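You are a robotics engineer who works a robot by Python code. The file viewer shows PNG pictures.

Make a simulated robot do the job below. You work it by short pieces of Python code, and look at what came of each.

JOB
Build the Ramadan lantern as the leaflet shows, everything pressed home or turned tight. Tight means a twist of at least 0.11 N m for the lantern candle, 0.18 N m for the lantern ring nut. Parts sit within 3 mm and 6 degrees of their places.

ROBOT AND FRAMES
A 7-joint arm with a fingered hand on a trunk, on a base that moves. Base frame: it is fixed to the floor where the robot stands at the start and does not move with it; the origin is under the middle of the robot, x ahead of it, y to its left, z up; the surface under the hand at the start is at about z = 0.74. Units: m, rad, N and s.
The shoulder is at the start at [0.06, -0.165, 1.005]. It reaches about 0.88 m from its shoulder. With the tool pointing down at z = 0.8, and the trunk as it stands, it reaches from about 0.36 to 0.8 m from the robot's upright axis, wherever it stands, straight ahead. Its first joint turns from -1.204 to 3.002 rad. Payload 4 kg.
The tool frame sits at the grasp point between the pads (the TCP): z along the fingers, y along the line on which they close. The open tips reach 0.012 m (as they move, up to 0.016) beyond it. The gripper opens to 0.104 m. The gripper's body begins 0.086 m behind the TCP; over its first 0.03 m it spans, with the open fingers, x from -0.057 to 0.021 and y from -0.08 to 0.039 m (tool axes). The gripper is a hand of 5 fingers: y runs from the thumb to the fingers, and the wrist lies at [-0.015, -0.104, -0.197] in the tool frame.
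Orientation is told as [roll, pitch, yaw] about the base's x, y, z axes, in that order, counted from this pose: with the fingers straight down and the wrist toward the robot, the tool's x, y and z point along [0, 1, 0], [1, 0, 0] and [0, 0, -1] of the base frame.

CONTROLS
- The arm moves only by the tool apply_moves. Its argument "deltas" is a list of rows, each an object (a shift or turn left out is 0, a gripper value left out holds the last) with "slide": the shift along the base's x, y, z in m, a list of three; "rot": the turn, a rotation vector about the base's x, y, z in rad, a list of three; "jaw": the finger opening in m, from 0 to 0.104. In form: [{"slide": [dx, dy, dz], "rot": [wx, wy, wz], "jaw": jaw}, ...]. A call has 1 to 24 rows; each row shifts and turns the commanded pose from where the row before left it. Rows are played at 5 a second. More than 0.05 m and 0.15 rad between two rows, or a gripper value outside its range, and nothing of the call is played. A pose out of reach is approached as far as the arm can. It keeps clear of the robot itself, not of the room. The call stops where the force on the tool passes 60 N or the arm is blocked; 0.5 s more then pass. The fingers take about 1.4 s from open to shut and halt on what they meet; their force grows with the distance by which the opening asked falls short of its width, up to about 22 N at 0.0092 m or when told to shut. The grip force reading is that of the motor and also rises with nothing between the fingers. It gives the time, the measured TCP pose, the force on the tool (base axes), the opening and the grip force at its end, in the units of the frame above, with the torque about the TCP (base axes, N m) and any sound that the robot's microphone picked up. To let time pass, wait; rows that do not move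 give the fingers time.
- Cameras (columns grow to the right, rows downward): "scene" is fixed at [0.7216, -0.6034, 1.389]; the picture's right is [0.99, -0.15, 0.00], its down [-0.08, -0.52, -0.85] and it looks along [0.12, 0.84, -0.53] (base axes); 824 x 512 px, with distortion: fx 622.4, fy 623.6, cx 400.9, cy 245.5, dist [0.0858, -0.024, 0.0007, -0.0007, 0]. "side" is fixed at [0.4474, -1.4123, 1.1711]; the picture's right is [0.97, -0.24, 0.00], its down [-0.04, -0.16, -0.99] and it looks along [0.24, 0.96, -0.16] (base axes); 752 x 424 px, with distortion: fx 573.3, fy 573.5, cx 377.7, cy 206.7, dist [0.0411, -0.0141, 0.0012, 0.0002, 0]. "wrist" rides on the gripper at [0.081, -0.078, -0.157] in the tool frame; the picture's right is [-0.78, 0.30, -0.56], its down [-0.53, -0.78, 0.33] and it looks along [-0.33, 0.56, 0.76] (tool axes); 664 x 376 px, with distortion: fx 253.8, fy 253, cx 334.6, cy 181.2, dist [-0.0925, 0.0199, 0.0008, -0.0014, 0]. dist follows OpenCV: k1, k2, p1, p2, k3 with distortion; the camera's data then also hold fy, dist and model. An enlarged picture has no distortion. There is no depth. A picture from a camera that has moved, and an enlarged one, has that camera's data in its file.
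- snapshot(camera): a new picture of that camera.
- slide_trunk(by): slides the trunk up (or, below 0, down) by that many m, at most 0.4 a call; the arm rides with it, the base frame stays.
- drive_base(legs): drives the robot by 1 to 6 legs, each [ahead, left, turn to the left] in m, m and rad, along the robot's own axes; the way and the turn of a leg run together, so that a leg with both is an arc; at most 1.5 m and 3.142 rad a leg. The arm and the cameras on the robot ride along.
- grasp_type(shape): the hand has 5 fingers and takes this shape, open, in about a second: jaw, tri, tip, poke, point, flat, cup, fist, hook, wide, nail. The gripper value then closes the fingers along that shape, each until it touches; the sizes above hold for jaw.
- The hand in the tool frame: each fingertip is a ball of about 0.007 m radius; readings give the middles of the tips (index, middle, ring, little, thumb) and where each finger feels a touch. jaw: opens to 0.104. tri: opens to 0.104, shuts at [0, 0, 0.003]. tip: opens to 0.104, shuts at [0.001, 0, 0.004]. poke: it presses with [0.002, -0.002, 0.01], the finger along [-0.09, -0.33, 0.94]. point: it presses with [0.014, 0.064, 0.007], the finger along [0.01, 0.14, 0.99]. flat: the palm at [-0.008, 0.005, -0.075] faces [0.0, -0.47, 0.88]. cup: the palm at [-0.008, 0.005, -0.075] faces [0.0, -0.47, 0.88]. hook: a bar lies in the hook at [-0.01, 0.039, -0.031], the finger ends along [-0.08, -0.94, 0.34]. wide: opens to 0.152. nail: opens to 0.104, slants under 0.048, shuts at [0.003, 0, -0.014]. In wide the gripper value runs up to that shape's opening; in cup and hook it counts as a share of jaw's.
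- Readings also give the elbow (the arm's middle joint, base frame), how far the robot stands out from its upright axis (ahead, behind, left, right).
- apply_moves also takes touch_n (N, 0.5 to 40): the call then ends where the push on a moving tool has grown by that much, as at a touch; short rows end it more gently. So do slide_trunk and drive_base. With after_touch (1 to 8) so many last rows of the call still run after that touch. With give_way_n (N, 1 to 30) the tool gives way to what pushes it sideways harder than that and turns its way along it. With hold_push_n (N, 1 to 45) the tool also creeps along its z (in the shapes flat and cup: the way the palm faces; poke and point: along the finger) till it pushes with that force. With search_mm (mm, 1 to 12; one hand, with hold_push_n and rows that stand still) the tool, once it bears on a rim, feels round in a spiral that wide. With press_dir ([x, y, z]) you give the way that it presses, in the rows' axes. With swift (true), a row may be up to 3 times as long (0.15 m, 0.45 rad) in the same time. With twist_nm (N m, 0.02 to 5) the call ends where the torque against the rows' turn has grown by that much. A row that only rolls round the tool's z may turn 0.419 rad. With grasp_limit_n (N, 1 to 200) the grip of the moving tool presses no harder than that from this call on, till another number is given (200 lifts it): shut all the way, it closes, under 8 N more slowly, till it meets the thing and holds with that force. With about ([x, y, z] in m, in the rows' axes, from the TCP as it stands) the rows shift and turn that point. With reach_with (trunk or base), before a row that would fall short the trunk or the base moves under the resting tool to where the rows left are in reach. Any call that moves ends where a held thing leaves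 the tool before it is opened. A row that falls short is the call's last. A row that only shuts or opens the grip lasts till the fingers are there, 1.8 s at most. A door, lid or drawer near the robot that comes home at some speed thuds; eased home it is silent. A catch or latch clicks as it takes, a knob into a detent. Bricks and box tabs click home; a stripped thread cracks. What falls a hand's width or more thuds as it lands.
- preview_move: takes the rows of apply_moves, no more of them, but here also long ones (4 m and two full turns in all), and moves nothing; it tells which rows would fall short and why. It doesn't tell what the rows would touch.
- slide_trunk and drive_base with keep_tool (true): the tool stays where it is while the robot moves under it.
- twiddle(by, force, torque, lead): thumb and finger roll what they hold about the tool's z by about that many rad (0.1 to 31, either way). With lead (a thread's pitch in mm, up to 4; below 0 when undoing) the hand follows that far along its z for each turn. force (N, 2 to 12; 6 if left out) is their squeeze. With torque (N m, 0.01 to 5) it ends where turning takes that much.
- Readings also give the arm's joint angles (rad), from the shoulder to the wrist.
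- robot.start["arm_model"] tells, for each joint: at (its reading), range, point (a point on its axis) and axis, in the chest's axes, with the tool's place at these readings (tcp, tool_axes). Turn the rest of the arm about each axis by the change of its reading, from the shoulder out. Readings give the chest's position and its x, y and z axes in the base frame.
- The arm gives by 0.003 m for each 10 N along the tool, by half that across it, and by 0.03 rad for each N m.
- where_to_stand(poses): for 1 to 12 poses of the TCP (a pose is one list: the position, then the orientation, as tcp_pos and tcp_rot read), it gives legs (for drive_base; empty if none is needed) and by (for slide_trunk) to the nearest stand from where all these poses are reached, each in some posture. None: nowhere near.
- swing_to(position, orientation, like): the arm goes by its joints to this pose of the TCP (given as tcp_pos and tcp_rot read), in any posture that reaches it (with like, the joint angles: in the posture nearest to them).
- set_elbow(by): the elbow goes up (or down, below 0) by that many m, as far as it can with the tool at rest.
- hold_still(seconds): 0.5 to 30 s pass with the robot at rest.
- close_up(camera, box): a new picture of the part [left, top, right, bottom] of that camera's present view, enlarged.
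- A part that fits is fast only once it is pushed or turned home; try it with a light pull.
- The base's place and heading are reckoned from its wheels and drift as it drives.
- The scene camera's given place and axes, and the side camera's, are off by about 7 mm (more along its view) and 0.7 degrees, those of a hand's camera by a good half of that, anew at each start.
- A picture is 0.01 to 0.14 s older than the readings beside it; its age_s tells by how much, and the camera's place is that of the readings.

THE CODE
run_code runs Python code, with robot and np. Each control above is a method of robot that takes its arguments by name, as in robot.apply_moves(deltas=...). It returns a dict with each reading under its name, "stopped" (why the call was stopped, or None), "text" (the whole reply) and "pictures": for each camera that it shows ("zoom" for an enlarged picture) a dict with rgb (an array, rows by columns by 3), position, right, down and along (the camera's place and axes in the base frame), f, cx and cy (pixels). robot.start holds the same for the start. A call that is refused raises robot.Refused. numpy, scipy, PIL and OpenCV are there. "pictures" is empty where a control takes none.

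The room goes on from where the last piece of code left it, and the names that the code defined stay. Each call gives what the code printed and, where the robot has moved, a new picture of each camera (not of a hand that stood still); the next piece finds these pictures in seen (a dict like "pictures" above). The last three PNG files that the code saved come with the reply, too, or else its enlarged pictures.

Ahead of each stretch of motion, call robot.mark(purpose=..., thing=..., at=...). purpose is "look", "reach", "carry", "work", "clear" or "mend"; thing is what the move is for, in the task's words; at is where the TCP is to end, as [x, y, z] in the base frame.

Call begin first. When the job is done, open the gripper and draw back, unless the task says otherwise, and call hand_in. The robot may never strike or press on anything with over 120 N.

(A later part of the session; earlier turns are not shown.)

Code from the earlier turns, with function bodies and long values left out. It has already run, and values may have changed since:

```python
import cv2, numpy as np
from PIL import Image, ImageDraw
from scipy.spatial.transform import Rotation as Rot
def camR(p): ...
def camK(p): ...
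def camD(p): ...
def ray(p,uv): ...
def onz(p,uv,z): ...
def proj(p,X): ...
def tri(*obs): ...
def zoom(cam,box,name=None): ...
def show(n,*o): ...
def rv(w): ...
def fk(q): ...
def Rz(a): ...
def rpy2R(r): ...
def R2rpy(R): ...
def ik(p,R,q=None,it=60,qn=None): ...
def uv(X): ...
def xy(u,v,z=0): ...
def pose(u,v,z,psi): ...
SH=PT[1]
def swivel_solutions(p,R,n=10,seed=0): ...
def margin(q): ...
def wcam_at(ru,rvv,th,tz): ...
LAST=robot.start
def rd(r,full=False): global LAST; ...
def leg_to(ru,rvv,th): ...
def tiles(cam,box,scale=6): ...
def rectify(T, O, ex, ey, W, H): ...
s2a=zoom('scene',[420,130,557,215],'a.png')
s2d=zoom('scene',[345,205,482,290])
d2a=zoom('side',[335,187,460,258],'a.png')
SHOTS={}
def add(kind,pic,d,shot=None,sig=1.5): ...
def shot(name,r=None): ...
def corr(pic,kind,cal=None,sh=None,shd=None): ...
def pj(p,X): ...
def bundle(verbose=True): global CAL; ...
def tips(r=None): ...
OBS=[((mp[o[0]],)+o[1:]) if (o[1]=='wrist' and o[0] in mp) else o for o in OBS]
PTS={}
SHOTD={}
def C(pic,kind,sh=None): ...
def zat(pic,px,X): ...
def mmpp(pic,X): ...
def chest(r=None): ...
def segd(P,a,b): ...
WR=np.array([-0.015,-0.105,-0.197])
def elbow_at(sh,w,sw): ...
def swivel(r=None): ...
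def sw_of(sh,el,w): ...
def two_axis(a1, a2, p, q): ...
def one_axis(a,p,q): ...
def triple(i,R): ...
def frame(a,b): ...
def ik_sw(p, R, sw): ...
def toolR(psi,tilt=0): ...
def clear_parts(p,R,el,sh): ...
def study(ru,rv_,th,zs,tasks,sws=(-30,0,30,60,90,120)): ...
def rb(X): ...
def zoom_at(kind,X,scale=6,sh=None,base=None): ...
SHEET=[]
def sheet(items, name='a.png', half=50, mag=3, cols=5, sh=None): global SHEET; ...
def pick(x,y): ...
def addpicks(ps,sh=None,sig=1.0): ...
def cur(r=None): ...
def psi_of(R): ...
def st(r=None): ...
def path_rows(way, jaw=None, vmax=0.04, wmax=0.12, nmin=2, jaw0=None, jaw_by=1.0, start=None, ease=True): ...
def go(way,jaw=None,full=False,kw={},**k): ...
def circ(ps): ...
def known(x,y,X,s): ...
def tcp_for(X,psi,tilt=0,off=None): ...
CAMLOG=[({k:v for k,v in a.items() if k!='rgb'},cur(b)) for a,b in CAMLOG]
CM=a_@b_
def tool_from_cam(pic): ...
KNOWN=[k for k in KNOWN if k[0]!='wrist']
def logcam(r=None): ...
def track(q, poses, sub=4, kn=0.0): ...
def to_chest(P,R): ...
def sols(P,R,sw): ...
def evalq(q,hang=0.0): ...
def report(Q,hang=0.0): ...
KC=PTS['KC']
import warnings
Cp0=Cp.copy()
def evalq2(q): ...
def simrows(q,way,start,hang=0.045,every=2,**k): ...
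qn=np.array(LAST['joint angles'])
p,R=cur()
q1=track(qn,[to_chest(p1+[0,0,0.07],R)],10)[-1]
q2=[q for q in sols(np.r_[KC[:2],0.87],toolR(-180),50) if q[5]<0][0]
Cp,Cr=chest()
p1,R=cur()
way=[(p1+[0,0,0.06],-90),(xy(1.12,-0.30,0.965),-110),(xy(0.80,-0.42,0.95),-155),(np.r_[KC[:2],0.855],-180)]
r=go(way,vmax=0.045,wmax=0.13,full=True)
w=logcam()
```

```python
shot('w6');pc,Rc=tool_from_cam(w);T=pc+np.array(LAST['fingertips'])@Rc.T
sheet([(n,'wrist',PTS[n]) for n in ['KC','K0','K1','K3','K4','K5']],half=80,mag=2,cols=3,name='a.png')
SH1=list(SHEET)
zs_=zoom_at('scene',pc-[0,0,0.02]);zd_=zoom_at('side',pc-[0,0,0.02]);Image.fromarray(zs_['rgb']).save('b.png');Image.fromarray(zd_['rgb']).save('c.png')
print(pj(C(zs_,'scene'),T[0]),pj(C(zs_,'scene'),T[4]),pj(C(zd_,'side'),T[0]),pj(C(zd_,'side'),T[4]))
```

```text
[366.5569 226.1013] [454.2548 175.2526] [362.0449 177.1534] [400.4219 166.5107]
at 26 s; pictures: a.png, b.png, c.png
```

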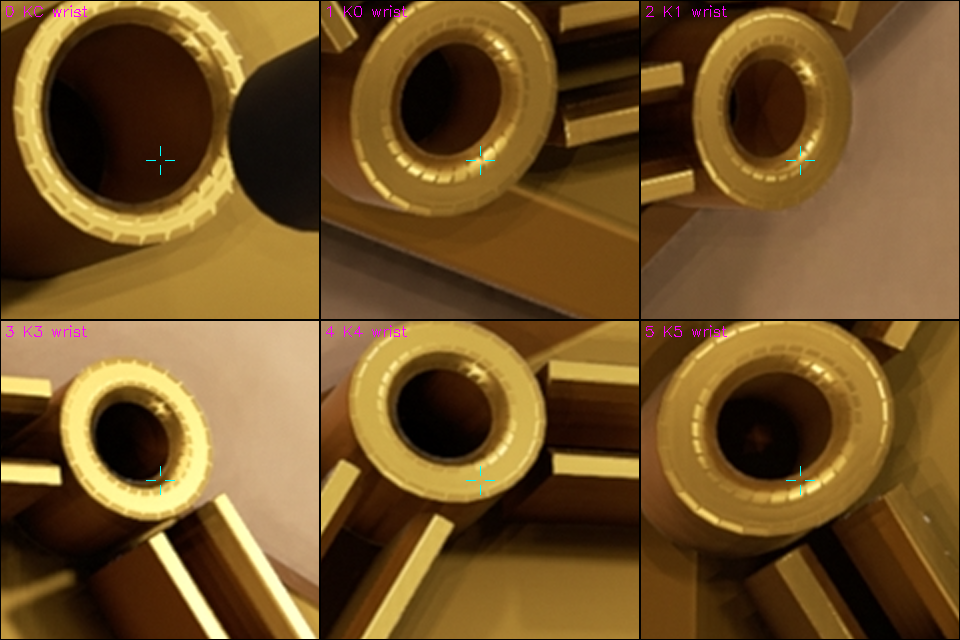

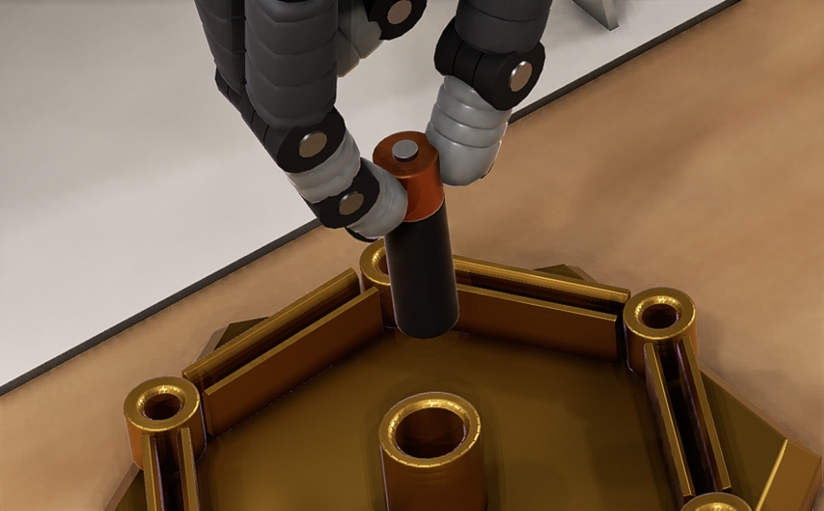

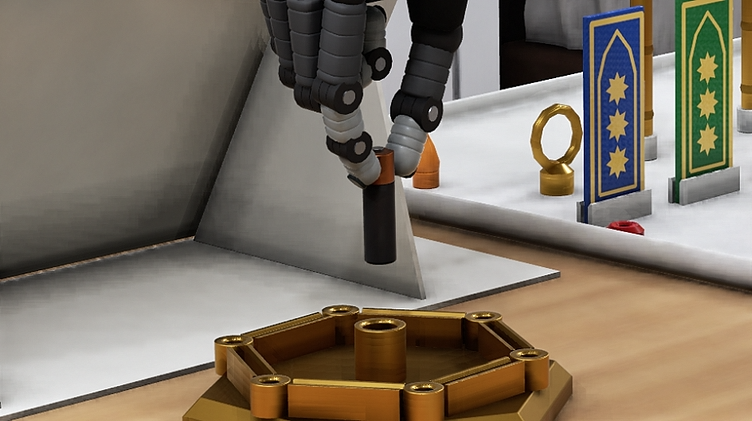

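```python
def nr(z): return {k:v for k,v in z.items() if k!='rgb'}
addpicks([(133,116),(454,105),(772,110),(137,440),(448,410),(775,428)],'w6')
KNOWN+= [('scene',nr(zs_),np.array([462,152.]),T[4],0.0008),('scene',nr(zs_),np.array([375,207.]),T[0],0.0008),('side',nr(zd_),np.array([403,160.]),T[4],0.001),('side',nr(zd_),np.array([364,170.]),T[0],0.001)]
bundle()
def both(a,b,zs=None,zd=None): return tri((C(zs or zs_,'scene'),a),(C(zd or zd_,'side'),b))
bt,e1=both((405,149),(378,149));bb,e2=both((427,312),(380,259));print(uv(bt),e1,uv(bb),e2,np.linalg.norm(bt-bb),uv(pc))
```

```text
cost 21.758374897358454 odo [ 0.0045 -0.0064 -0.0184] 
scene [ 0.0005  0.0029  0.005   0.0057  0.0069 -0.0107] 
side [-0.0003  0.0015  0.0009  0.0001 -0.001  -0.0043] 
wrist [ 0.003   0.0015 -0.004  -0.0032 -0.0028 -0.0018]
  off K4 scene None [0.1883 5.6549]
  known side [0.0003 0.0016]
  known scene [-0.     -0.0009]
  known side [-0.0008 -0.0016]
  known wrist [-0.0002  0.    ]
  known scene [-0.0005  0.0005]
  known scene [-0.0005 -0.0006]
  known side [-0.0004  0.0001]
  known side [-0.      0.0003]
Ha [ 1.2181 -0.3683  0.7574] [0.7 0.8 0.8]
Hb [ 1.272  -0.406   0.7574] [0.7 0.8 0.8]
Hc [ 1.2667 -0.4719  0.7574] [0.8 0.9 0.8]
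Hd [ 1.2067 -0.5001  0.7574] [0.9 1.  0.8]
He [ 1.1524 -0.4622  0.7574] [0.8 1.  0.8]
Hf [ 1.1583 -0.3962  0.7573] [0.7 0.9 0.8]
K0 [ 0.6283 -0.3936  0.7709] [0.4 0.6 0.7]
K1 [ 0.595  -0.3368  0.771 ] [0.5 0.6 0.7]
K2 [ 0.5291 -0.3369  0.771 ] [0.6 0.8 0.7]
K3 [ 0.4962 -0.3941  0.7709] [0.5 0.5 0.7]
K4 [ 0.5295 -0.4511  0.7711] [0.5 0.5 0.7]
K5 [ 0.5955 -0.4509  0.7709] [0.5 0.5 0.7]
KC [ 0.5624 -0.3939  0.7805] [0.5 0.5 0.7]
P1 [ 1.0077 -0.1663  0.8721] [0.6 1.3 0.6]
P2 [ 1.0579 -0.1667  0.872 ] [0.5 0.9 0.6]
P3 [ 1.1087 -0.1672  0.872 ] [0.4 0.7 0.6]
P4 [ 1.1586 -0.1682  0.8721] [0.4 0.6 0.6]
P5 [ 1.2078 -0.1694  0.8721] [0.4 0.6 0.6]
P6 [ 1.2577 -0.1703  0.8721] [0.4 0.6 0.6]
bat [ 1.2691 -0.0853  0.795 ] [0.4 0.8 1.2]
cpin [ 1.2795 -0.3044  0.8008] [0.5 0.7 0.7]
flame [ 0.8773 -0.119   0.7775] [0.7 2.8 1.5]
rod [ 0.951  -0.3943  0.8405] [1.1 2.2 1.3]
[ 0.566  -0.3906  0.8573] [0.0, 0.0] [ 0.5682 -0.3887  0.8079] [0.0, 0.0] 0.049509437723117555 [ 0.566  -0.3921  0.8526]
at 26 s; pictures: none, as the robot has not moved
```

```python
OBS=[o if not(o[0]=='K4' and o[1]=='scene') else o[:4]+(np.array([455,500.]),2) for o in OBS]
def now():
    w=robot.snapshot(camera='wrist')['pictures']['wrist'];return tool_from_cam(w)
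def move_by(d,w=np.zeros(3),n=3,jaw=None,prof=None,full=False,**kw):
    prof=np.array(prof if prof is not None else ([1] if n==1 else [0.6,0.4] if n==2 else [0.6]+[1]*(n-2)+[0.45]),float);prof/=prof.sum()
    rows=[{'slide':(np.array(d)*a).tolist(),'rot':(np.array(w)*a).tolist()} for a in prof]
    if jaw is not None:
        for x in rows: x['jaw']=jaw
    r=rd(robot.apply_moves(deltas=rows,**kw),full);return r
def align(top,bot,target,p):
    a=(top-bot)/np.linalg.norm(top-bot);w=np.cross(a,[0,0,1.]);w*=np.arcsin(np.linalg.norm(w))/max(np.linalg.norm(w),1e-9)
    return target+rv(w)@(p-bot)-p,w
KC=PTS['KC'];d,wv=align(bt,bb,np.r_[KC[:2],0.785],pc);print(d,wv)
bt_t=Rc.T@(bt-pc);bb_t=Rc.T@(bb-pc)
r=move_by(d,wv,4);st();pc,Rc=now()
print('bottom',uv(pc+Rc@bb_t),'top',uv(pc+Rc@bt_t))
zs_=zoom_at('scene',pc-[0,0,0.03]);zd_=zoom_at('side',pc-[0,0,0.03]);zw_=zoom_at('wrist',pc-[0,0,0.03],4)
for n,z in zip('abc',(zs_,zd_,zw_)): Image.fromarray(z['rgb']).save(n+'.png')
```

```text
[-0.0012 -0.005  -0.0227] [-0.0558  0.014   0.    ]
t 27.3 uvz [ 0.562  -0.3958  0.8341] rpy [0.03, -0.044, -2.548] F [0.1, -0.4, -0.5] T [-0.03, 0.01, -0.01] gap 0.0146 15.6 stop: None
   psi 179.8 sw 59 q [ 0.394  1.339 -1.086  0.991  1.059 -1.211  2.276] elbow [ 0.6216 -0.1285  1.2261] chest z 1.3133 leaflet fore 0.063
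bottom [ 0.56   -0.3947  0.7885] top [ 0.56   -0.3949  0.8381]
at 27 s; pictures: scene, wrist, side, a.png, b.png, c.png
```

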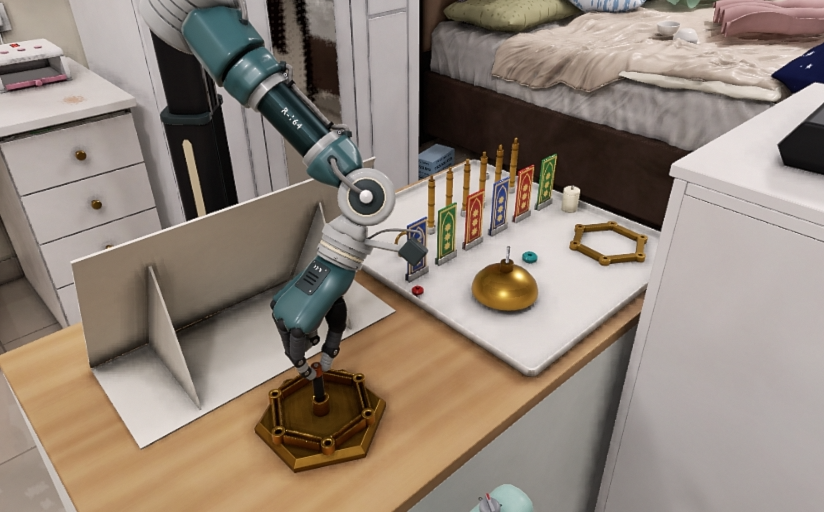

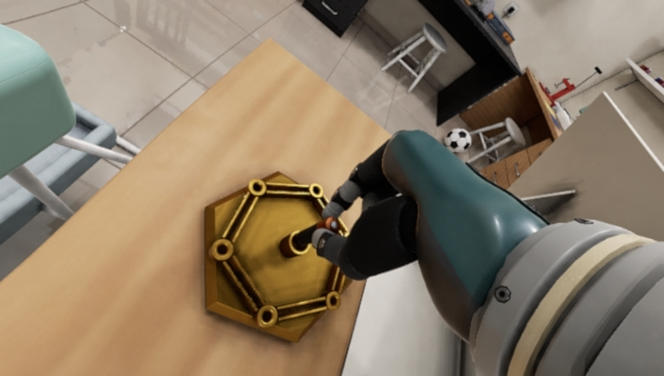

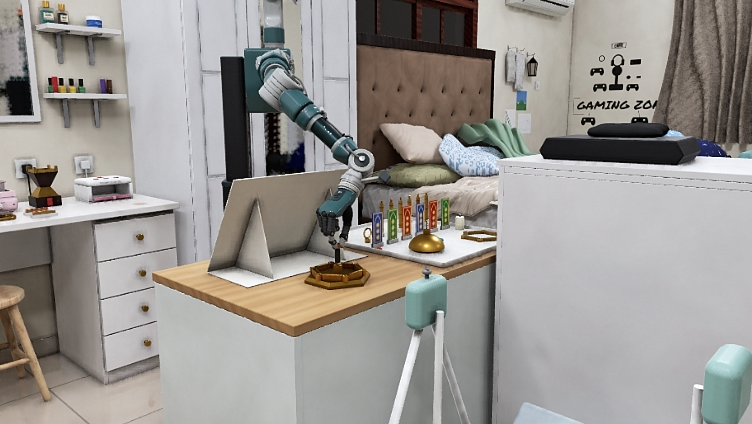

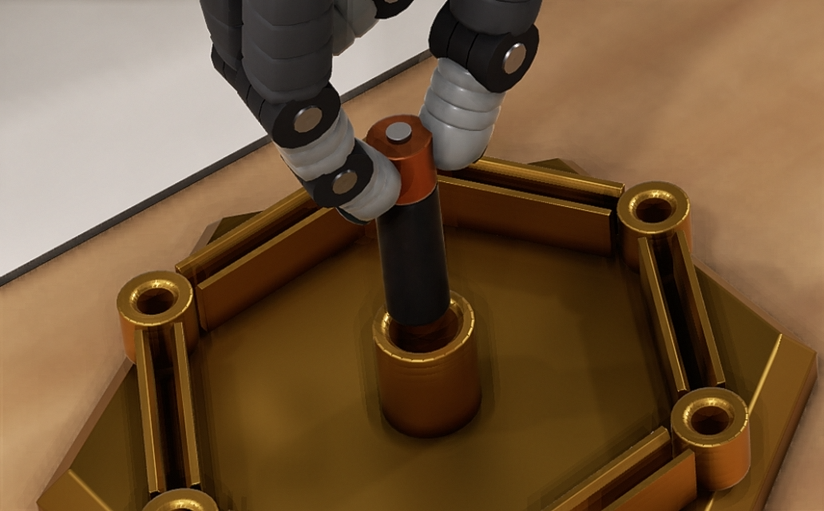

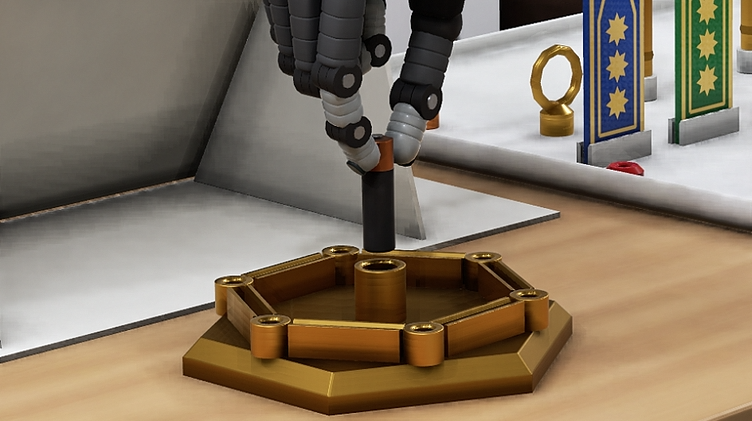

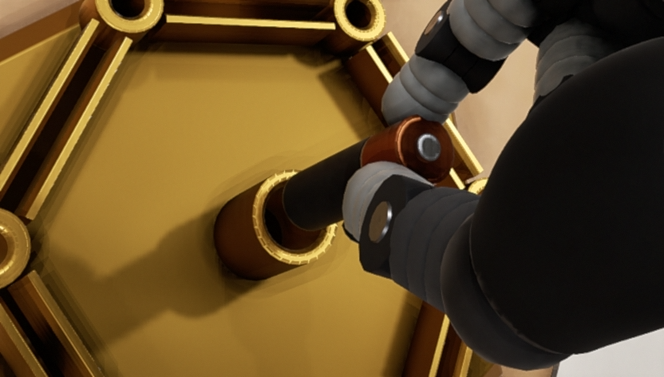

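```python
bb,e=both((418,300),(379,247));bt,e1=both((399,130),(377,137));print(uv(bb),e,uv(bt),uv(KC))
d=KC-bb;d[2]=0;print(uv(d))
rows=[{'slide':(d+[0,0,-0.003]).tolist()}]+[{'slide':[0,0,-0.005]}]*7
robot.mark(purpose='work',thing='battery',at=[float(KC[0]),float(KC[1]),0.80])
r=rd(robot.apply_moves(deltas=rows,touch_n=6),True);st();pc,Rc=now();print('bottom',uv(pc+Rc@bb_t))
def look(X,ws=4):
    global zs_,zd_,zw_
    zs_=zoom_at('scene',X);zd_=zoom_at('side',X);zw_=zoom_at('wrist',X,ws)
    for n,z in zip('abc',(zs_,zd_,zw_)): Image.fromarray(z['rgb']).save(n+'.png')
look(pc-[0,0,0.015])
```

```text
[ 0.5607 -0.395   0.7893] [0.0, 0.0] [ 0.5616 -0.3939  0.8377] [ 0.5624 -0.3939  0.7805]
[0.0017 0.0011 0.    ]
time: 29.6
tcp_pos: [0.6875, -0.0108, 0.8013]
tcp_rot: [0.03, -0.044, -2.548]
contact_force: [-0.5, 0.1, 0.4]
torque: [0.0, -0.01, -0.04]
finger_gap: 0.0149
finger_force: 15.0
shape: tip
fingertips: [[0.0008, 0.0094, 0.0024], [-0.0083, -0.0022, -0.0577], [-0.0256, -0.0038, -0.0643], [-0.0368, -0.0049, -0.0701], [0.0008, -0.013, 0.0024]]
touch: [[0.0002, 0.0063, 0.0021], -, -, -, [-0.0003, -0.0086, 0.0016]]
joint angles: [0.433, 1.253, -1.159, 0.873, 1.065, -1.154, 2.262]
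elbow: [0.5988, 0.2511, 1.2018]
joints allow a turn about the tool's z of: [0.349, -1.396]
trunk travel left (down, up): [-0.807, 0.103]
robot x, y, heading: [0.5623, 0.7448, -0.174]
stands out: [0.368, 0.24, 0.24, 0.762]
chest position: [0.5651, 0.7385, 1.313]
chest axes: [[0.9851, -0.1722, -0.0011], [0.1722, 0.9851, 0.0046], [0.0003, -0.0047, 1.0]]
stopped in row 8: the force on the tool changed by as much as was asked; the commanded pose now lies on the row's line, as far along as the tool got
   psi 179.8 sw 59 q [ 0.433  1.253 -1.159  0.873  1.065 -1.154  2.262] elbow [ 0.6364 -0.1289  1.2018] chest z 1.313 leaflet fore 0.04
bottom [ 0.5609 -0.394   0.7561]
at 30 s; pictures: scene, wrist, side, a.png, b.png, c.png
```

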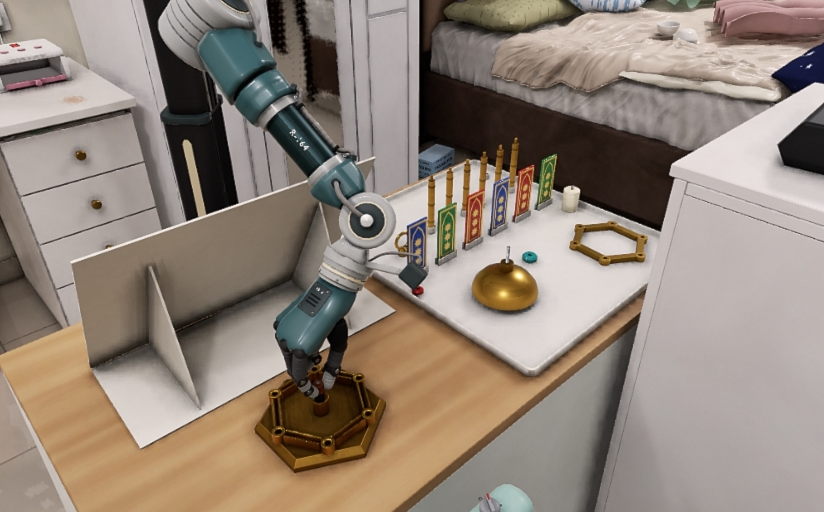

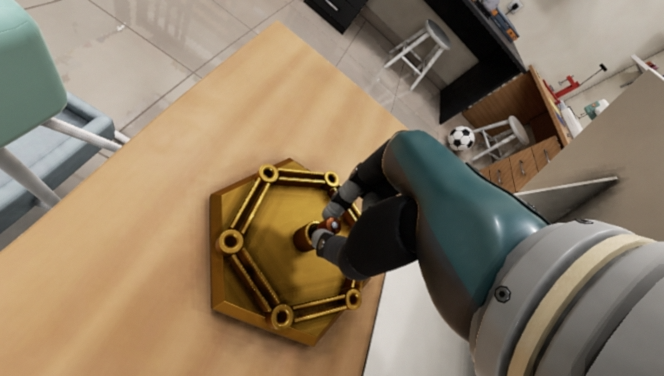

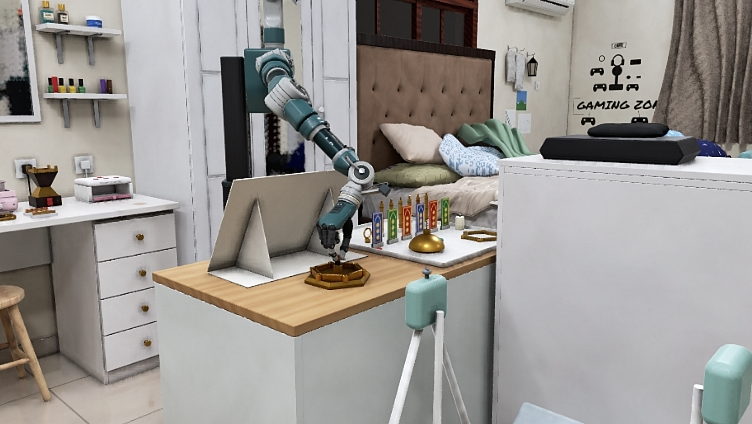

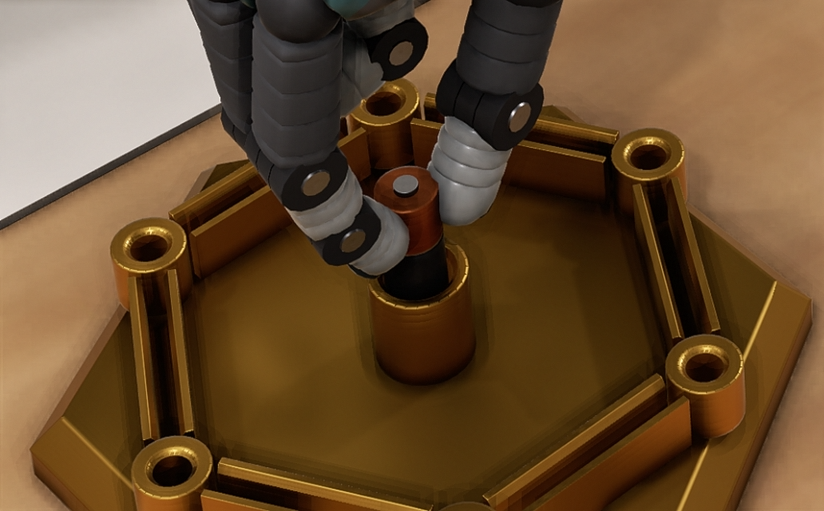

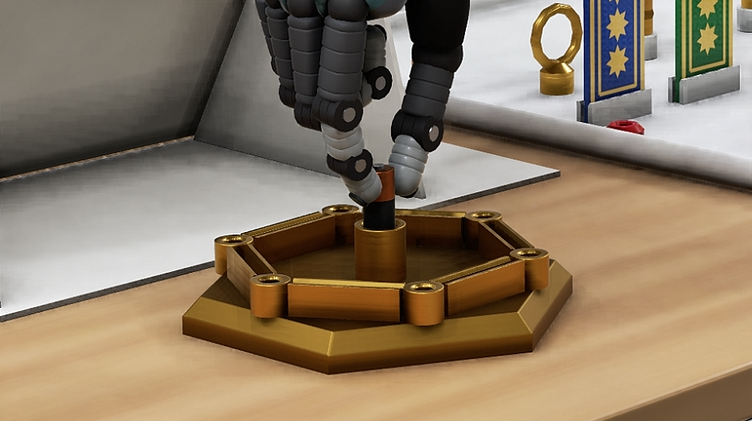

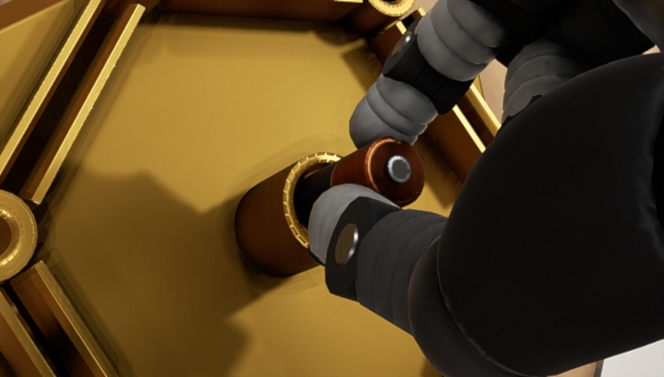

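```python
bt0,_=both((406,184),(377,166));print(uv(bt0))
r=rd(robot.apply_moves(deltas=[{}]*5,hold_push_n=12),True);pc,Rc=now();print(uv(pc))
z1=zs_;look(np.r_[KC[:2],0.79]);print(pj(C(zs_,'scene'),bt0))
```

```text
[ 0.5617 -0.3935  0.8064]
time: 30.8
tcp_pos: [0.688, -0.0124, 0.7982]
tcp_rot: [0.032, -0.044, -2.55]
contact_force: [0.7, -0.6, 9.2]
mean force: [0.66, -0.2, 7.62]
torque: [0.0, -0.01, 0.02]
finger_gap: 0.0152
finger_force: 15.0
shape: tip
fingertips: [[0.0014, 0.0092, 0.0019], [-0.0083, -0.0022, -0.0577], [-0.0256, -0.0038, -0.0643], [-0.0368, -0.0049, -0.0701], [0.0008, -0.013, 0.0024]]
touch: [[-0.0002, 0.0056, 0.0017], -, -, -, [-0.0002, -0.0075, 0.0026]]
joint angles: [0.433, 1.237, -1.155, 0.845, 1.061, -1.147, 2.251]
elbow: [0.6012, 0.2504, 1.1988]
joints allow a turn about the tool's z of: [0.349, -1.396]
trunk travel left (down, up): [-0.807, 0.103]
robot x, y, heading: [0.5623, 0.7448, -0.174]
stands out: [0.368, 0.24, 0.24, 0.762]
chest position: [0.5645, 0.7411, 1.3127]
chest axes: [[0.9851, -0.172, -0.0008], [0.172, 0.9851, 0.0032], [0.0003, -0.0033, 1.0]]
[ 0.5605 -0.3958  0.7991]
[404.7851 207.2281]
at 31 s; pictures: scene, wrist, side, a.png, b.png, c.png
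```

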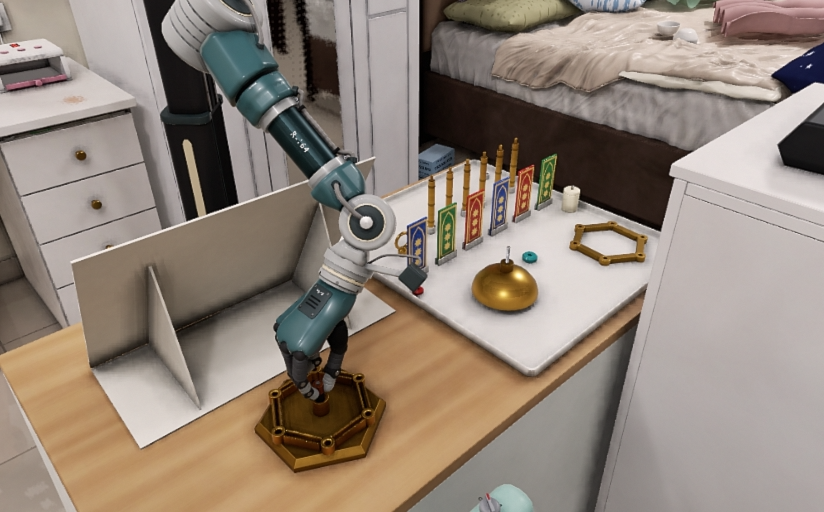

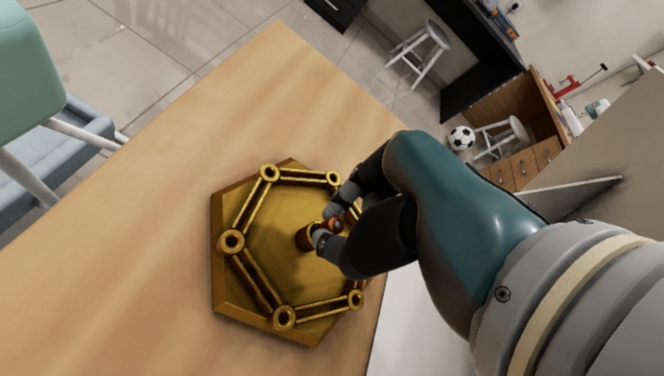

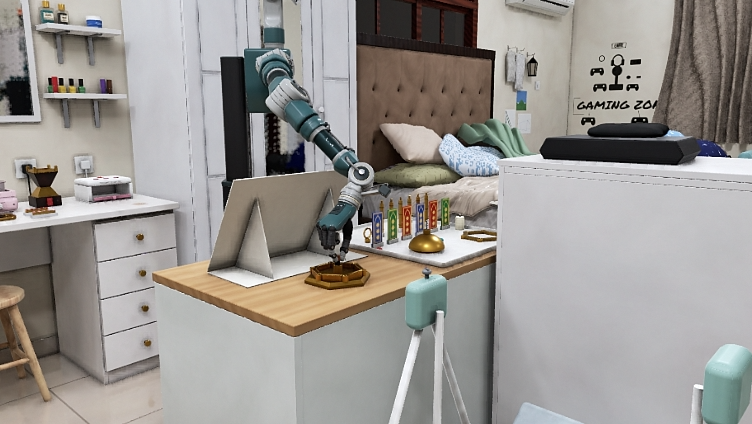

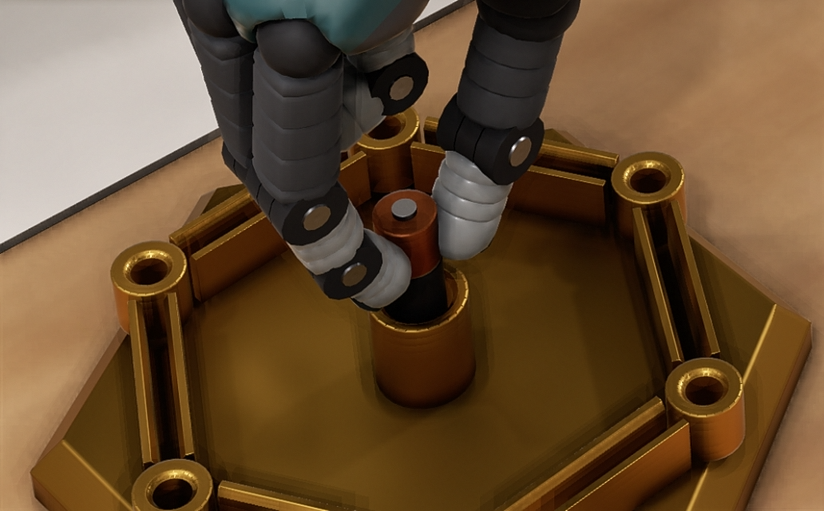

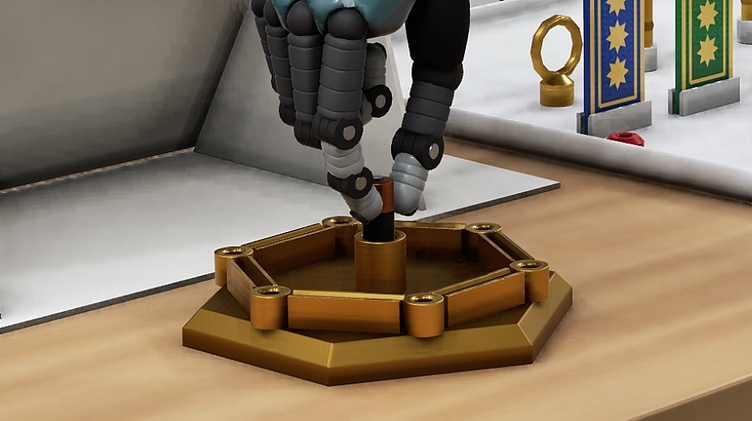

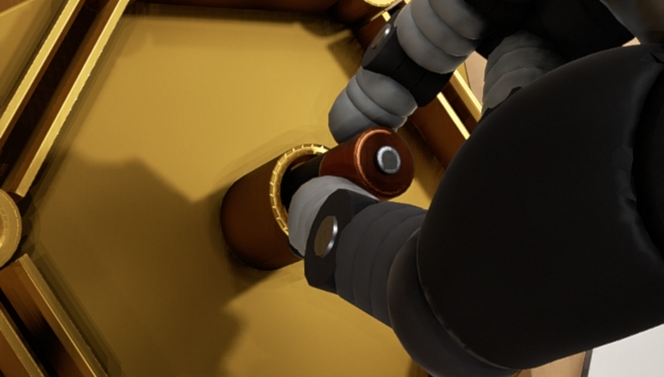

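```python
print('thumb IP pin in tool',Rc.T@(both((520,150),(434,152))[0]-pc),'index PIP',Rc.T@(both((316,217),(349,134))[0]-pc),'DIP',Rc.T@(both((354,274),(363,183))[0]-pc))
# panel top corners from the fixed cameras
sa=C(s2a,'scene');da=C(d2a,'side');sd_=C(s2d,'scene')
PAN={}
for i,(a,b,pic) in {1:(((373,124),(225,153)),((488,69),(281,143)),sd_),2:(((109,484),(317,135)),((218,433),(370,125)),sa),3:(((283,402),(403,117)),((383,353),(454,108)),sa),4:(((443,323),(485,100)),((536,279),(533,92)),sa),5:(((593,251),(563,84)),((681,209),(608,77)),sa),6:(((732,183),(636,70)),((814,145),(679,62)),sa)}.items():
    l=tri((pic,a[0]),(da,a[1]));r_=tri((pic,b[0]),(da,b[1]));PAN[i]=(l[0],r_[0]);print(i,uv(l[0]),l[1],uv(r_[0]),r_[1])
Cp,Cr=chest();qn=np.array(LAST['joint angles']);p,R=cur();CD=PTS['cpin']
way=[(p+[0,0,0.04],-180),(xy(0.72,-0.42,0.93),-155),(xy(1.0,-0.40,0.93),-85),(xy(1.2,-0.34,0.90),-25),(np.r_[CD[:2],0.856],-3)]
Q=simrows(qn,way,(p,R),0.01,vmax=0.045,wmax=0.14)
```

```text
thumb IP pin in tool [ 0.0095 -0.024  -0.017 ] index PIP [ 0.0122  0.0302 -0.0327] DIP [ 0.0104  0.0209 -0.0102]
1 [ 0.8591 -0.2524  0.8593] [0.0001, 0.0001] [ 0.9049 -0.252   0.8583] [0.0001, 0.0001]
2 [ 0.9333 -0.2531  0.859 ] [0.0001, 0.0001] [ 0.9791 -0.2534  0.8584] [0.0003, 0.0003]
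3 [ 1.0056 -0.2555  0.8597] [0.0003, 0.0003] [ 1.053  -0.2547  0.8586] [0.0002, 0.0002]
4 [ 1.0797 -0.2564  0.86  ] [0.0001, 0.0001] [ 1.1266 -0.256   0.8588] [0.0001, 0.0001]
5 [ 1.1528 -0.2584  0.8605] [0.0, 0.0] [ 1.2019 -0.2567  0.8587] [0.0003, 0.0003]
6 [ 1.2285 -0.2582  0.8598] [0.0, 0.0] [ 1.2739 -0.2591  0.8595] [0.0001, 0.0001]
[ 0.562 -0.397  0.82 ] low 0.810 psi  180 lean  3 sw  60 el [ 0.63 -0.13  1.21] fore 0.055 [ 0.46  1.27 -1.15  0.88  1.08 -1.2   2.21]
[ 0.605 -0.405  0.89 ] low 0.880 psi -173 lean  2 sw  65 el [ 0.61 -0.13  1.26] tool 0.092 [ 0.53  1.42 -1.11  1.17  1.03 -1.33  2.2 ]
[ 0.685 -0.417  0.925] low 0.915 psi -161 lean  2 sw  74 el [ 0.62 -0.14  1.26] tool 0.100 [ 0.63  1.4  -1.07  1.33  0.91 -1.44  2.12]
[ 0.765 -0.421  0.93 ] low 0.920 psi -146 lean  2 sw  81 el [ 0.63 -0.14  1.24] hand 0.098 [ 0.7   1.33 -1.07  1.43  0.79 -1.46  2.  ]
[ 0.832 -0.42   0.93 ] low 0.920 psi -130 lean  2 sw  85 el [ 0.65 -0.15  1.23] tool 0.104 [ 0.74  1.27 -1.08  1.49  0.7  -1.41  1.86]
[ 0.894 -0.416  0.93 ] low 0.920 psi -114 lean  1 sw  88 el [ 0.67 -0.16  1.22] tool 0.123 [ 0.78  1.22 -1.1   1.53  0.64 -1.33  1.69]
[ 0.951 -0.408  0.93 ] low 0.920 psi  -99 lean  1 sw  90 el [ 0.68 -0.16  1.21] fore 0.128 [ 0.81  1.16 -1.12  1.55  0.61 -1.22  1.51]
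[ 1.008 -0.398  0.93 ] low 0.920 psi  -83 lean  1 sw  93 el [ 0.7  -0.17  1.21] fore 0.127 [ 0.85  1.1  -1.14  1.53  0.63 -1.11  1.29]
[ 1.061 -0.386  0.927] low 0.917 psi  -67 lean  1 sw  94 el [ 0.72 -0.17  1.2 ] fore 0.128 [ 0.89  1.03 -1.16  1.49  0.69 -0.97  1.05]
[ 1.113 -0.371  0.92 ] low 0.910 psi  -51 lean  1 sw  96 el [ 0.75 -0.17  1.19] fore 0.130 [ 0.93  0.95 -1.2   1.4   0.81 -0.84  0.75]
[ 1.164 -0.353  0.909] low 0.899 psi  -36 lean  0 sw  97 el [ 0.79 -0.18  1.18] el 0.129 [ 0.98  0.84 -1.24  1.27  1.01 -0.74  0.38]
[ 1.218 -0.333  0.894] low 0.884 psi  -20 lean  0 sw 100 el [ 0.84 -0.17  1.17] el 0.127 [ 1.01  0.69 -1.25  1.08  1.28 -0.69 -0.1 ]
[ 1.269 -0.309  0.863] low 0.853 psi   -6 lean  0 sw 106 el [ 0.91 -0.15  1.16] el 0.149 [ 1.02  0.47 -1.19  0.76  1.52 -0.73 -0.62]
[ 1.28  -0.304  0.856] low 0.846 psi   -3 lean  0 sw 108 el [ 0.92 -0.14  1.15] el 0.161 [ 1.02  0.42 -1.17  0.67  1.57 -0.75 -0.74]
at 31 s; pictures: none, as the robot has not moved
```

```python
def release(jaw,up=0.0,thing='',n=1):
    robot.mark(purpose='clear',thing=thing,at=(cur()[0]+[0,0,up]).tolist())
    return rd(robot.apply_moves(deltas=[{'jaw':jaw}]+([{'slide':[0,0,up]}] if up else [])))
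release(0.032,0,'battery');p,R=cur()
robot.mark(purpose='reach',thing='lantern candle',at=[float(CD[0]),float(CD[1]),0.786])
way=[(p+[0,0,0.04],-180),(xy(0.72,-0.42,0.93),-155),(xy(1.0,-0.40,0.93),-85),(xy(1.2,-0.34,0.90),-25),(np.r_[CD[:2],0.858],-3)]
r=go(way,jaw=0.05,vmax=0.045,wmax=0.14);w=logcam();shot('w7')
sheet([(n,'wrist',PTS[n]) for n in ['cpin','Ha','Hb','P6','P5']]+[('batt','scene',bt0)],half=80,mag=2,cols=3)
```

```text
t 33.4 uvz [ 0.5617 -0.3961  0.7993] rpy [0.03, -0.044, -2.548] F [-0.1, 0.3, 0.4] T [-0.01, -0.02, -0.02] gap 0.0327 0.1 stop: None
t 39.8 uvz [ 1.2817 -0.304   0.8523] rpy [0.005, 0.0, 0.544] F [0.2, 0.0, -1.3] T [-0.01, -0.02, 0.04] gap 0.0489 0.0 stop: None
   psi -3.0 sw 109 q [ 1.011  0.426 -1.159  0.702  1.548 -0.744 -0.721] elbow [ 0.9246 -0.1394  1.1497] chest z 1.3124 leaflet el 0.159
   miss mm [ 2.2  0.4 -5.7]
at 40 s; pictures: scene, wrist, side, a.png
```

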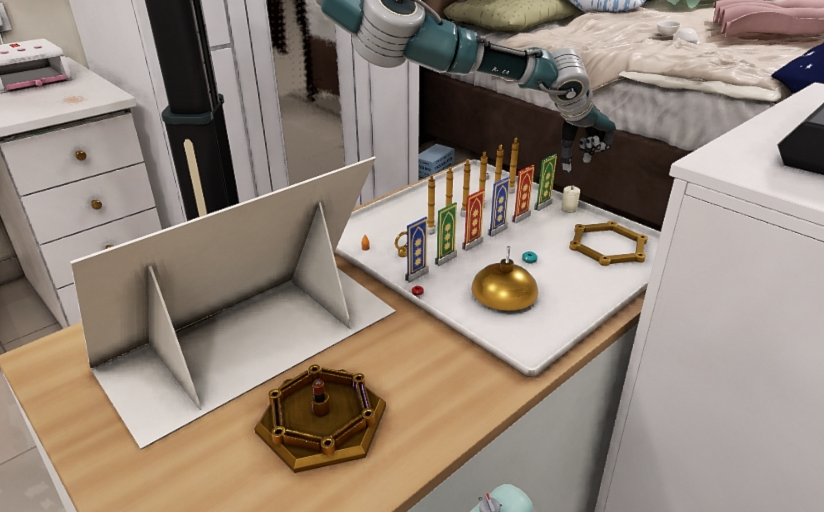

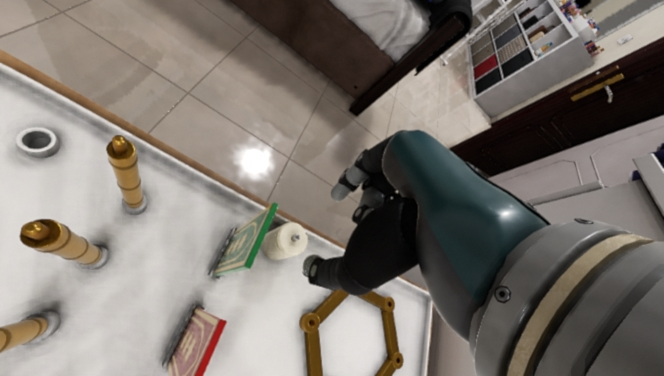

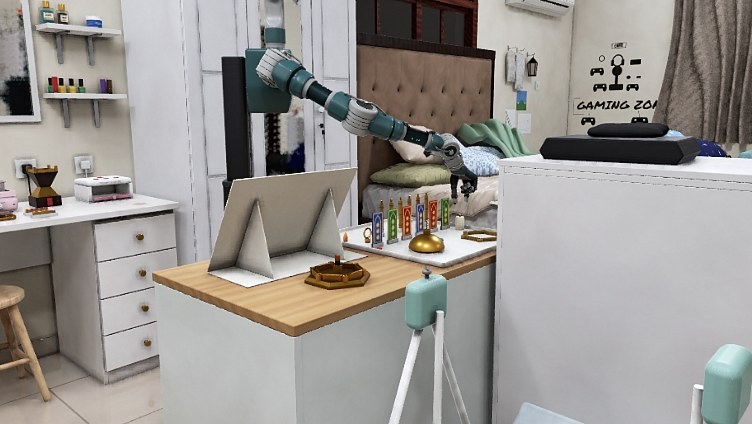

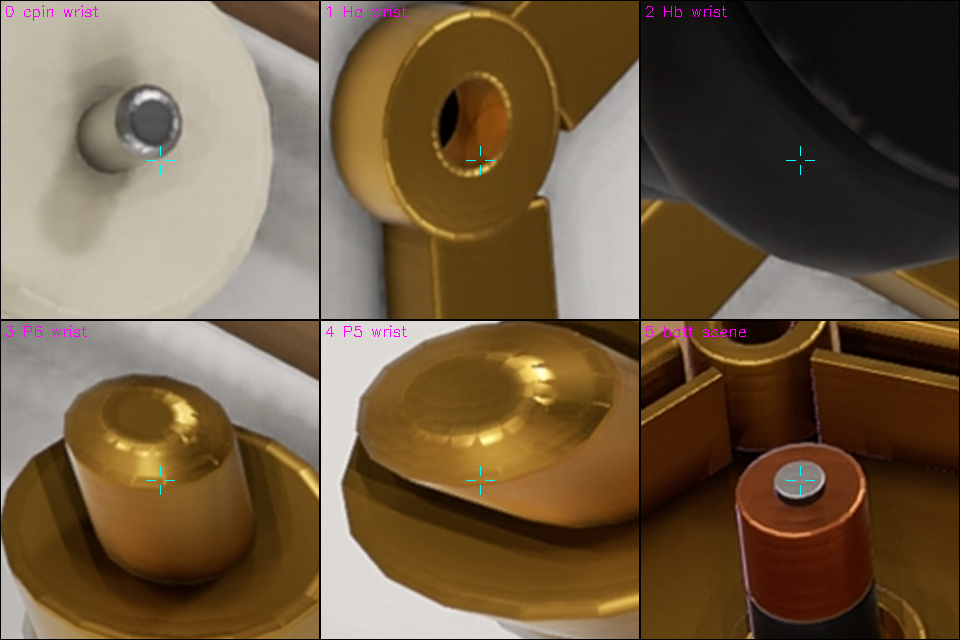

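```python
addpicks([(151,117),(472,124),(140,413),(467,390)],'w7')
bundle();print({k:(v*1000).round(1) for k,v in SHOTD.items()})
pc,Rc=tool_from_cam(w);print(uv(pc))
E=np.array([np.r_[b[1].T@(a['position']-b[0]),Rot.from_matrix(camR(a)@b[1]@CM.T).as_rotvec()] for a,b in CAMLOG]);print(E)
```

```text
cost 31.959589390098852 odo [ 0.0045 -0.0064 -0.0183] 
scene [ 0.0005  0.0029  0.0051  0.0057  0.0069 -0.0107] 
side [-0.0003  0.0015  0.0009  0.0001 -0.001  -0.0043] 
wrist [ 0.0031  0.002  -0.004  -0.0035 -0.0027 -0.0017]
  known side [0.0004 0.0016]
  known scene [ 0.     -0.0008]
  known side [-0.0007 -0.0016]
  known wrist [-0.0002 -0.0005]
  known scene [-0.0005  0.0006]
  known scene [-0.0005 -0.0005]
  known side [-0.0004  0.0002]
  known side [-0.      0.0004]
Ha [ 1.2184 -0.3681  0.7573] [0.5 0.7 0.7]
Hb [ 1.272  -0.4059  0.7574] [0.6 0.8 0.7]
Hc [ 1.2667 -0.4719  0.7573] [0.7 0.8 0.7]
Hd [ 1.2067 -0.5     0.7573] [0.7 0.9 0.7]
He [ 1.1525 -0.4621  0.7573] [0.6 0.9 0.7]
Hf [ 1.1583 -0.3961  0.7573] [0.6 0.8 0.7]
K0 [ 0.6284 -0.3936  0.7709] [0.4 0.6 0.7]
K1 [ 0.595  -0.3368  0.7709] [0.4 0.6 0.7]
K2 [ 0.5291 -0.3369  0.771 ] [0.6 0.8 0.7]
K3 [ 0.4962 -0.3941  0.7708] [0.5 0.5 0.7]
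K4 [ 0.5295 -0.4511  0.771 ] [0.5 0.5 0.7]
K5 [ 0.5956 -0.4509  0.7709] [0.4 0.5 0.7]
KC [ 0.5625 -0.3939  0.7805] [0.4 0.5 0.7]
P1 [ 1.0077 -0.1663  0.8721] [0.6 1.3 0.6]
P2 [ 1.0579 -0.1667  0.8721] [0.5 0.8 0.6]
P3 [ 1.1087 -0.1671  0.8721] [0.4 0.7 0.6]
P4 [ 1.1586 -0.1681  0.8721] [0.4 0.6 0.6]
P5 [ 1.2081 -0.1691  0.8722] [0.4 0.5 0.6]
P6 [ 1.2577 -0.1699  0.8722] [0.4 0.5 0.6]
bat [ 1.269  -0.0851  0.795 ] [0.4 0.6 1.2]
cpin [ 1.2798 -0.304   0.8009] [0.4 0.6 0.6]
flame [ 0.8773 -0.119   0.7776] [0.7 2.8 1.5]
rod [ 0.951  -0.3942  0.8405] [1.  2.2 1.3]
{'w2': array([ 0.3,  0.3,  0.1,  0.2, -0.9,  0.7]), 'w3': array([ 0.1,  0.2,  0. , -0.3,  0.1,  0.7]), 'w4': array([ 0.6,  0.2, -0.1,  0.5, -0.5, -1.6]), 'w5': array([-0.3, -0.3,  0.2,  0. , -0.1, -0. ]), 'w6': array([-0.4, -0.2,  0.1,  0.3,  0.3,  0.2]), 'w7': array([-0.6, -2.2, -0.3, -0.1, -0. ,  0.2])}
[ 1.2829 -0.3037  0.8528]
[[ 0.0803 -0.0785 -0.1571 -0.0002  0.0023  0.0012]
 [ 0.0808 -0.0791 -0.1556 -0.0003 -0.0011 -0.0002]
 [ 0.082  -0.0778 -0.1572  0.0006 -0.0012 -0.001 ]
 [ 0.0816 -0.0799 -0.1553  0.0005 -0.0015  0.0009]
 [ 0.0815 -0.076  -0.1571  0.0013  0.0023 -0.0047]
 [ 0.0814 -0.0775 -0.157  -0.0014 -0.0012 -0.0002]]
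at 40 s; pictures: none, as the robot has not moved
```

```python
import inspect
def tool_corr(sh,w):
    p,R=tool_from_cam(w);d=SHOTD[sh];t=SHOTS[sh][0];Q=rv(d[3:]);return Q@(p-t)+t+d[:3],Q@R
pc,Rc=tool_corr('w7',w);CD=PTS['cpin'];print('candle in tool',Rc.T@(CD-pc))
r=rd(robot.slide_trunk(by=-0.066));st();w=logcam();shot('w8');pc,Rc=tool_from_cam(w)
sheet([('cpin','wrist',CD),('cpin','scene',CD-[0,0,0.015]),('cpin','side',CD-[0,0,0.015])],half=200,mag=1,cols=3)
```

```text
candle in tool [ 0.0008 -0.0015  0.0516]
t 41.2 uvz [ 1.2823 -0.3049  0.7867] rpy [0.005, -0.001, 0.547] F [-1.0, 0.0, 0.8] T [-0.03, 0.03, -0.02] gap 0.0489 0.0 stop: None
   psi -2.9 sw 107 q [ 1.016  0.428 -1.171  0.698  1.564 -0.742 -0.724] elbow [ 0.9226 -0.1417  1.0865] chest z 1.2459 leaflet el 0.122
at 41 s; pictures: scene, wrist, side, a.png
```

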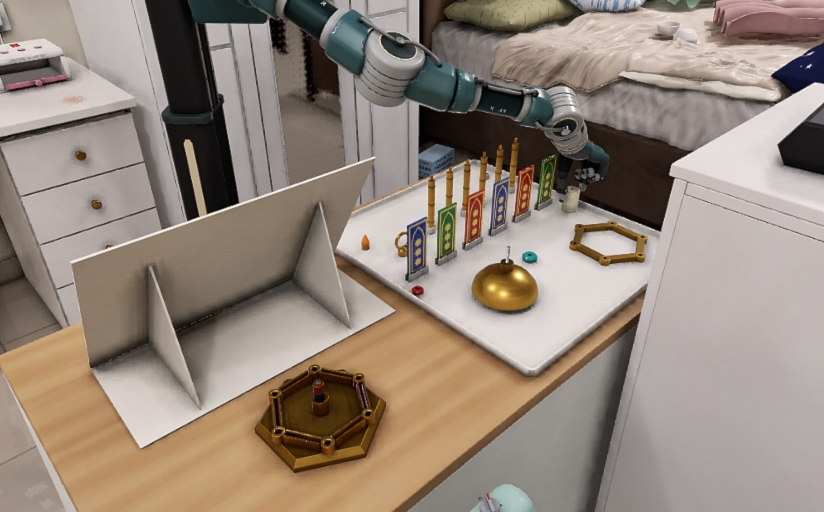

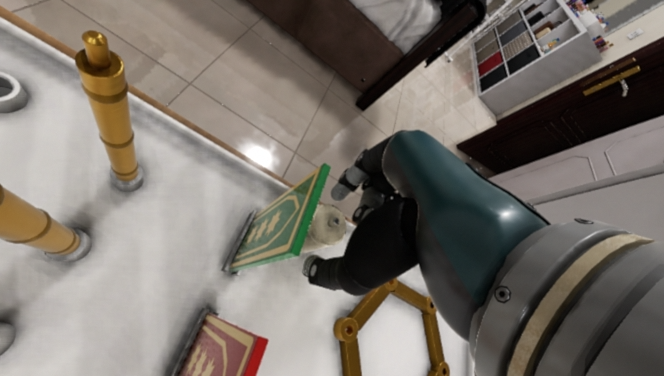

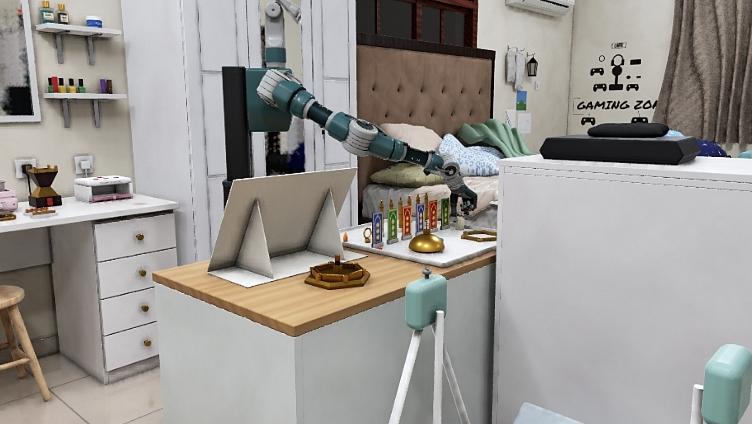

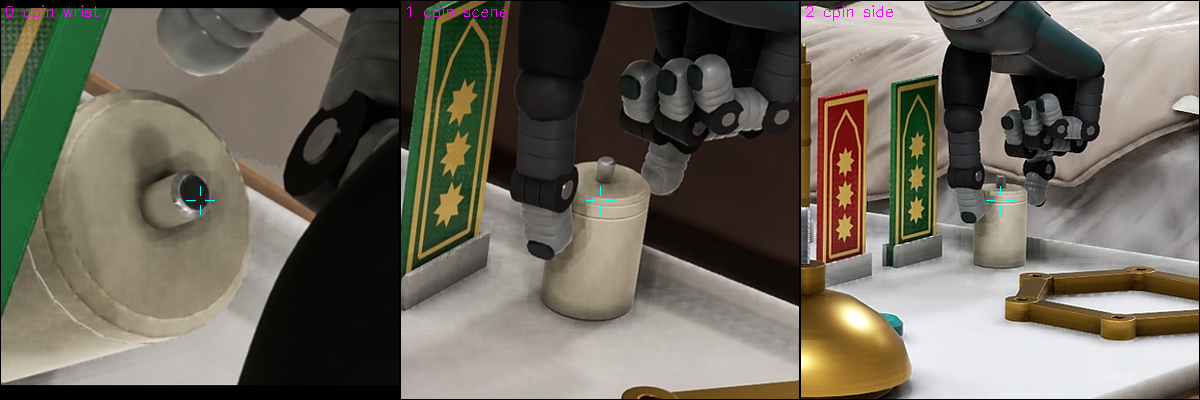

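```python
def intool(x,y,z):
    lab,kind,zz,px=pick(x,y);p,R=tool_from_cam(zz);return R.T@(onz(C(zz,'wrist'),px,z)-p)
ct=intool(191,193,0.8009);print(ct)
d=Rc@np.r_[ct[0]-0.0005,ct[1]+0.0012,0.002]
r=rd(robot.apply_moves(deltas=[{'slide':d.tolist(),'jaw':0.042},{'jaw':0.0}],grasp_limit_n=12),True);w=logcam();pc,Rc=tool_from_cam(w)
sheet([('cpin','wrist',CD),('cpin','scene',CD-[0,0,0.015]),('cpin','side',CD-[0,0,0.015])],half=200,mag=1,cols=3)
```

```text
[ 0.0019 -0.0015 -0.0136]
time: 43.0
tcp_pos: [1.2298, 0.47, 0.7849]
tcp_rot: [0.009, 0.001, 0.546]
contact_force: [0.7, -0.4, 0.3]
torque: [0.03, 0.01, 0.0]
finger_gap: 0.027
finger_force: 11.6
shape: tip
fingertips: [[0.001, 0.0205, 0.0046], [-0.0091, -0.0038, -0.0519], [-0.0255, -0.0074, -0.0596], [-0.0352, -0.0071, -0.0659], [0.0006, -0.0206, 0.0026]]
touch: [[0.0004, 0.015, 0.004], -, -, -, [-0.001, -0.0157, 0.0032]]
joint angles: [1.009, 0.433, -1.173, 0.712, 1.559, -0.737, -0.716]
elbow: [0.8405, 0.3995, 1.0835]
joints allow a turn about the tool's z of: [0.175, -0.175]
trunk travel left (down, up): [-0.741, 0.169]
robot x, y, heading: [0.5623, 0.7448, -0.174]
stands out: [0.761, 0.24, 0.24, 0.364]
chest position: [0.5679, 0.7424, 1.246]
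chest axes: [[0.9851, -0.1722, -0.0033], [0.1722, 0.9851, 0.0024], [0.0029, -0.0029, 1.0]]
at 43 s; pictures: scene, wrist, side, a.png
```

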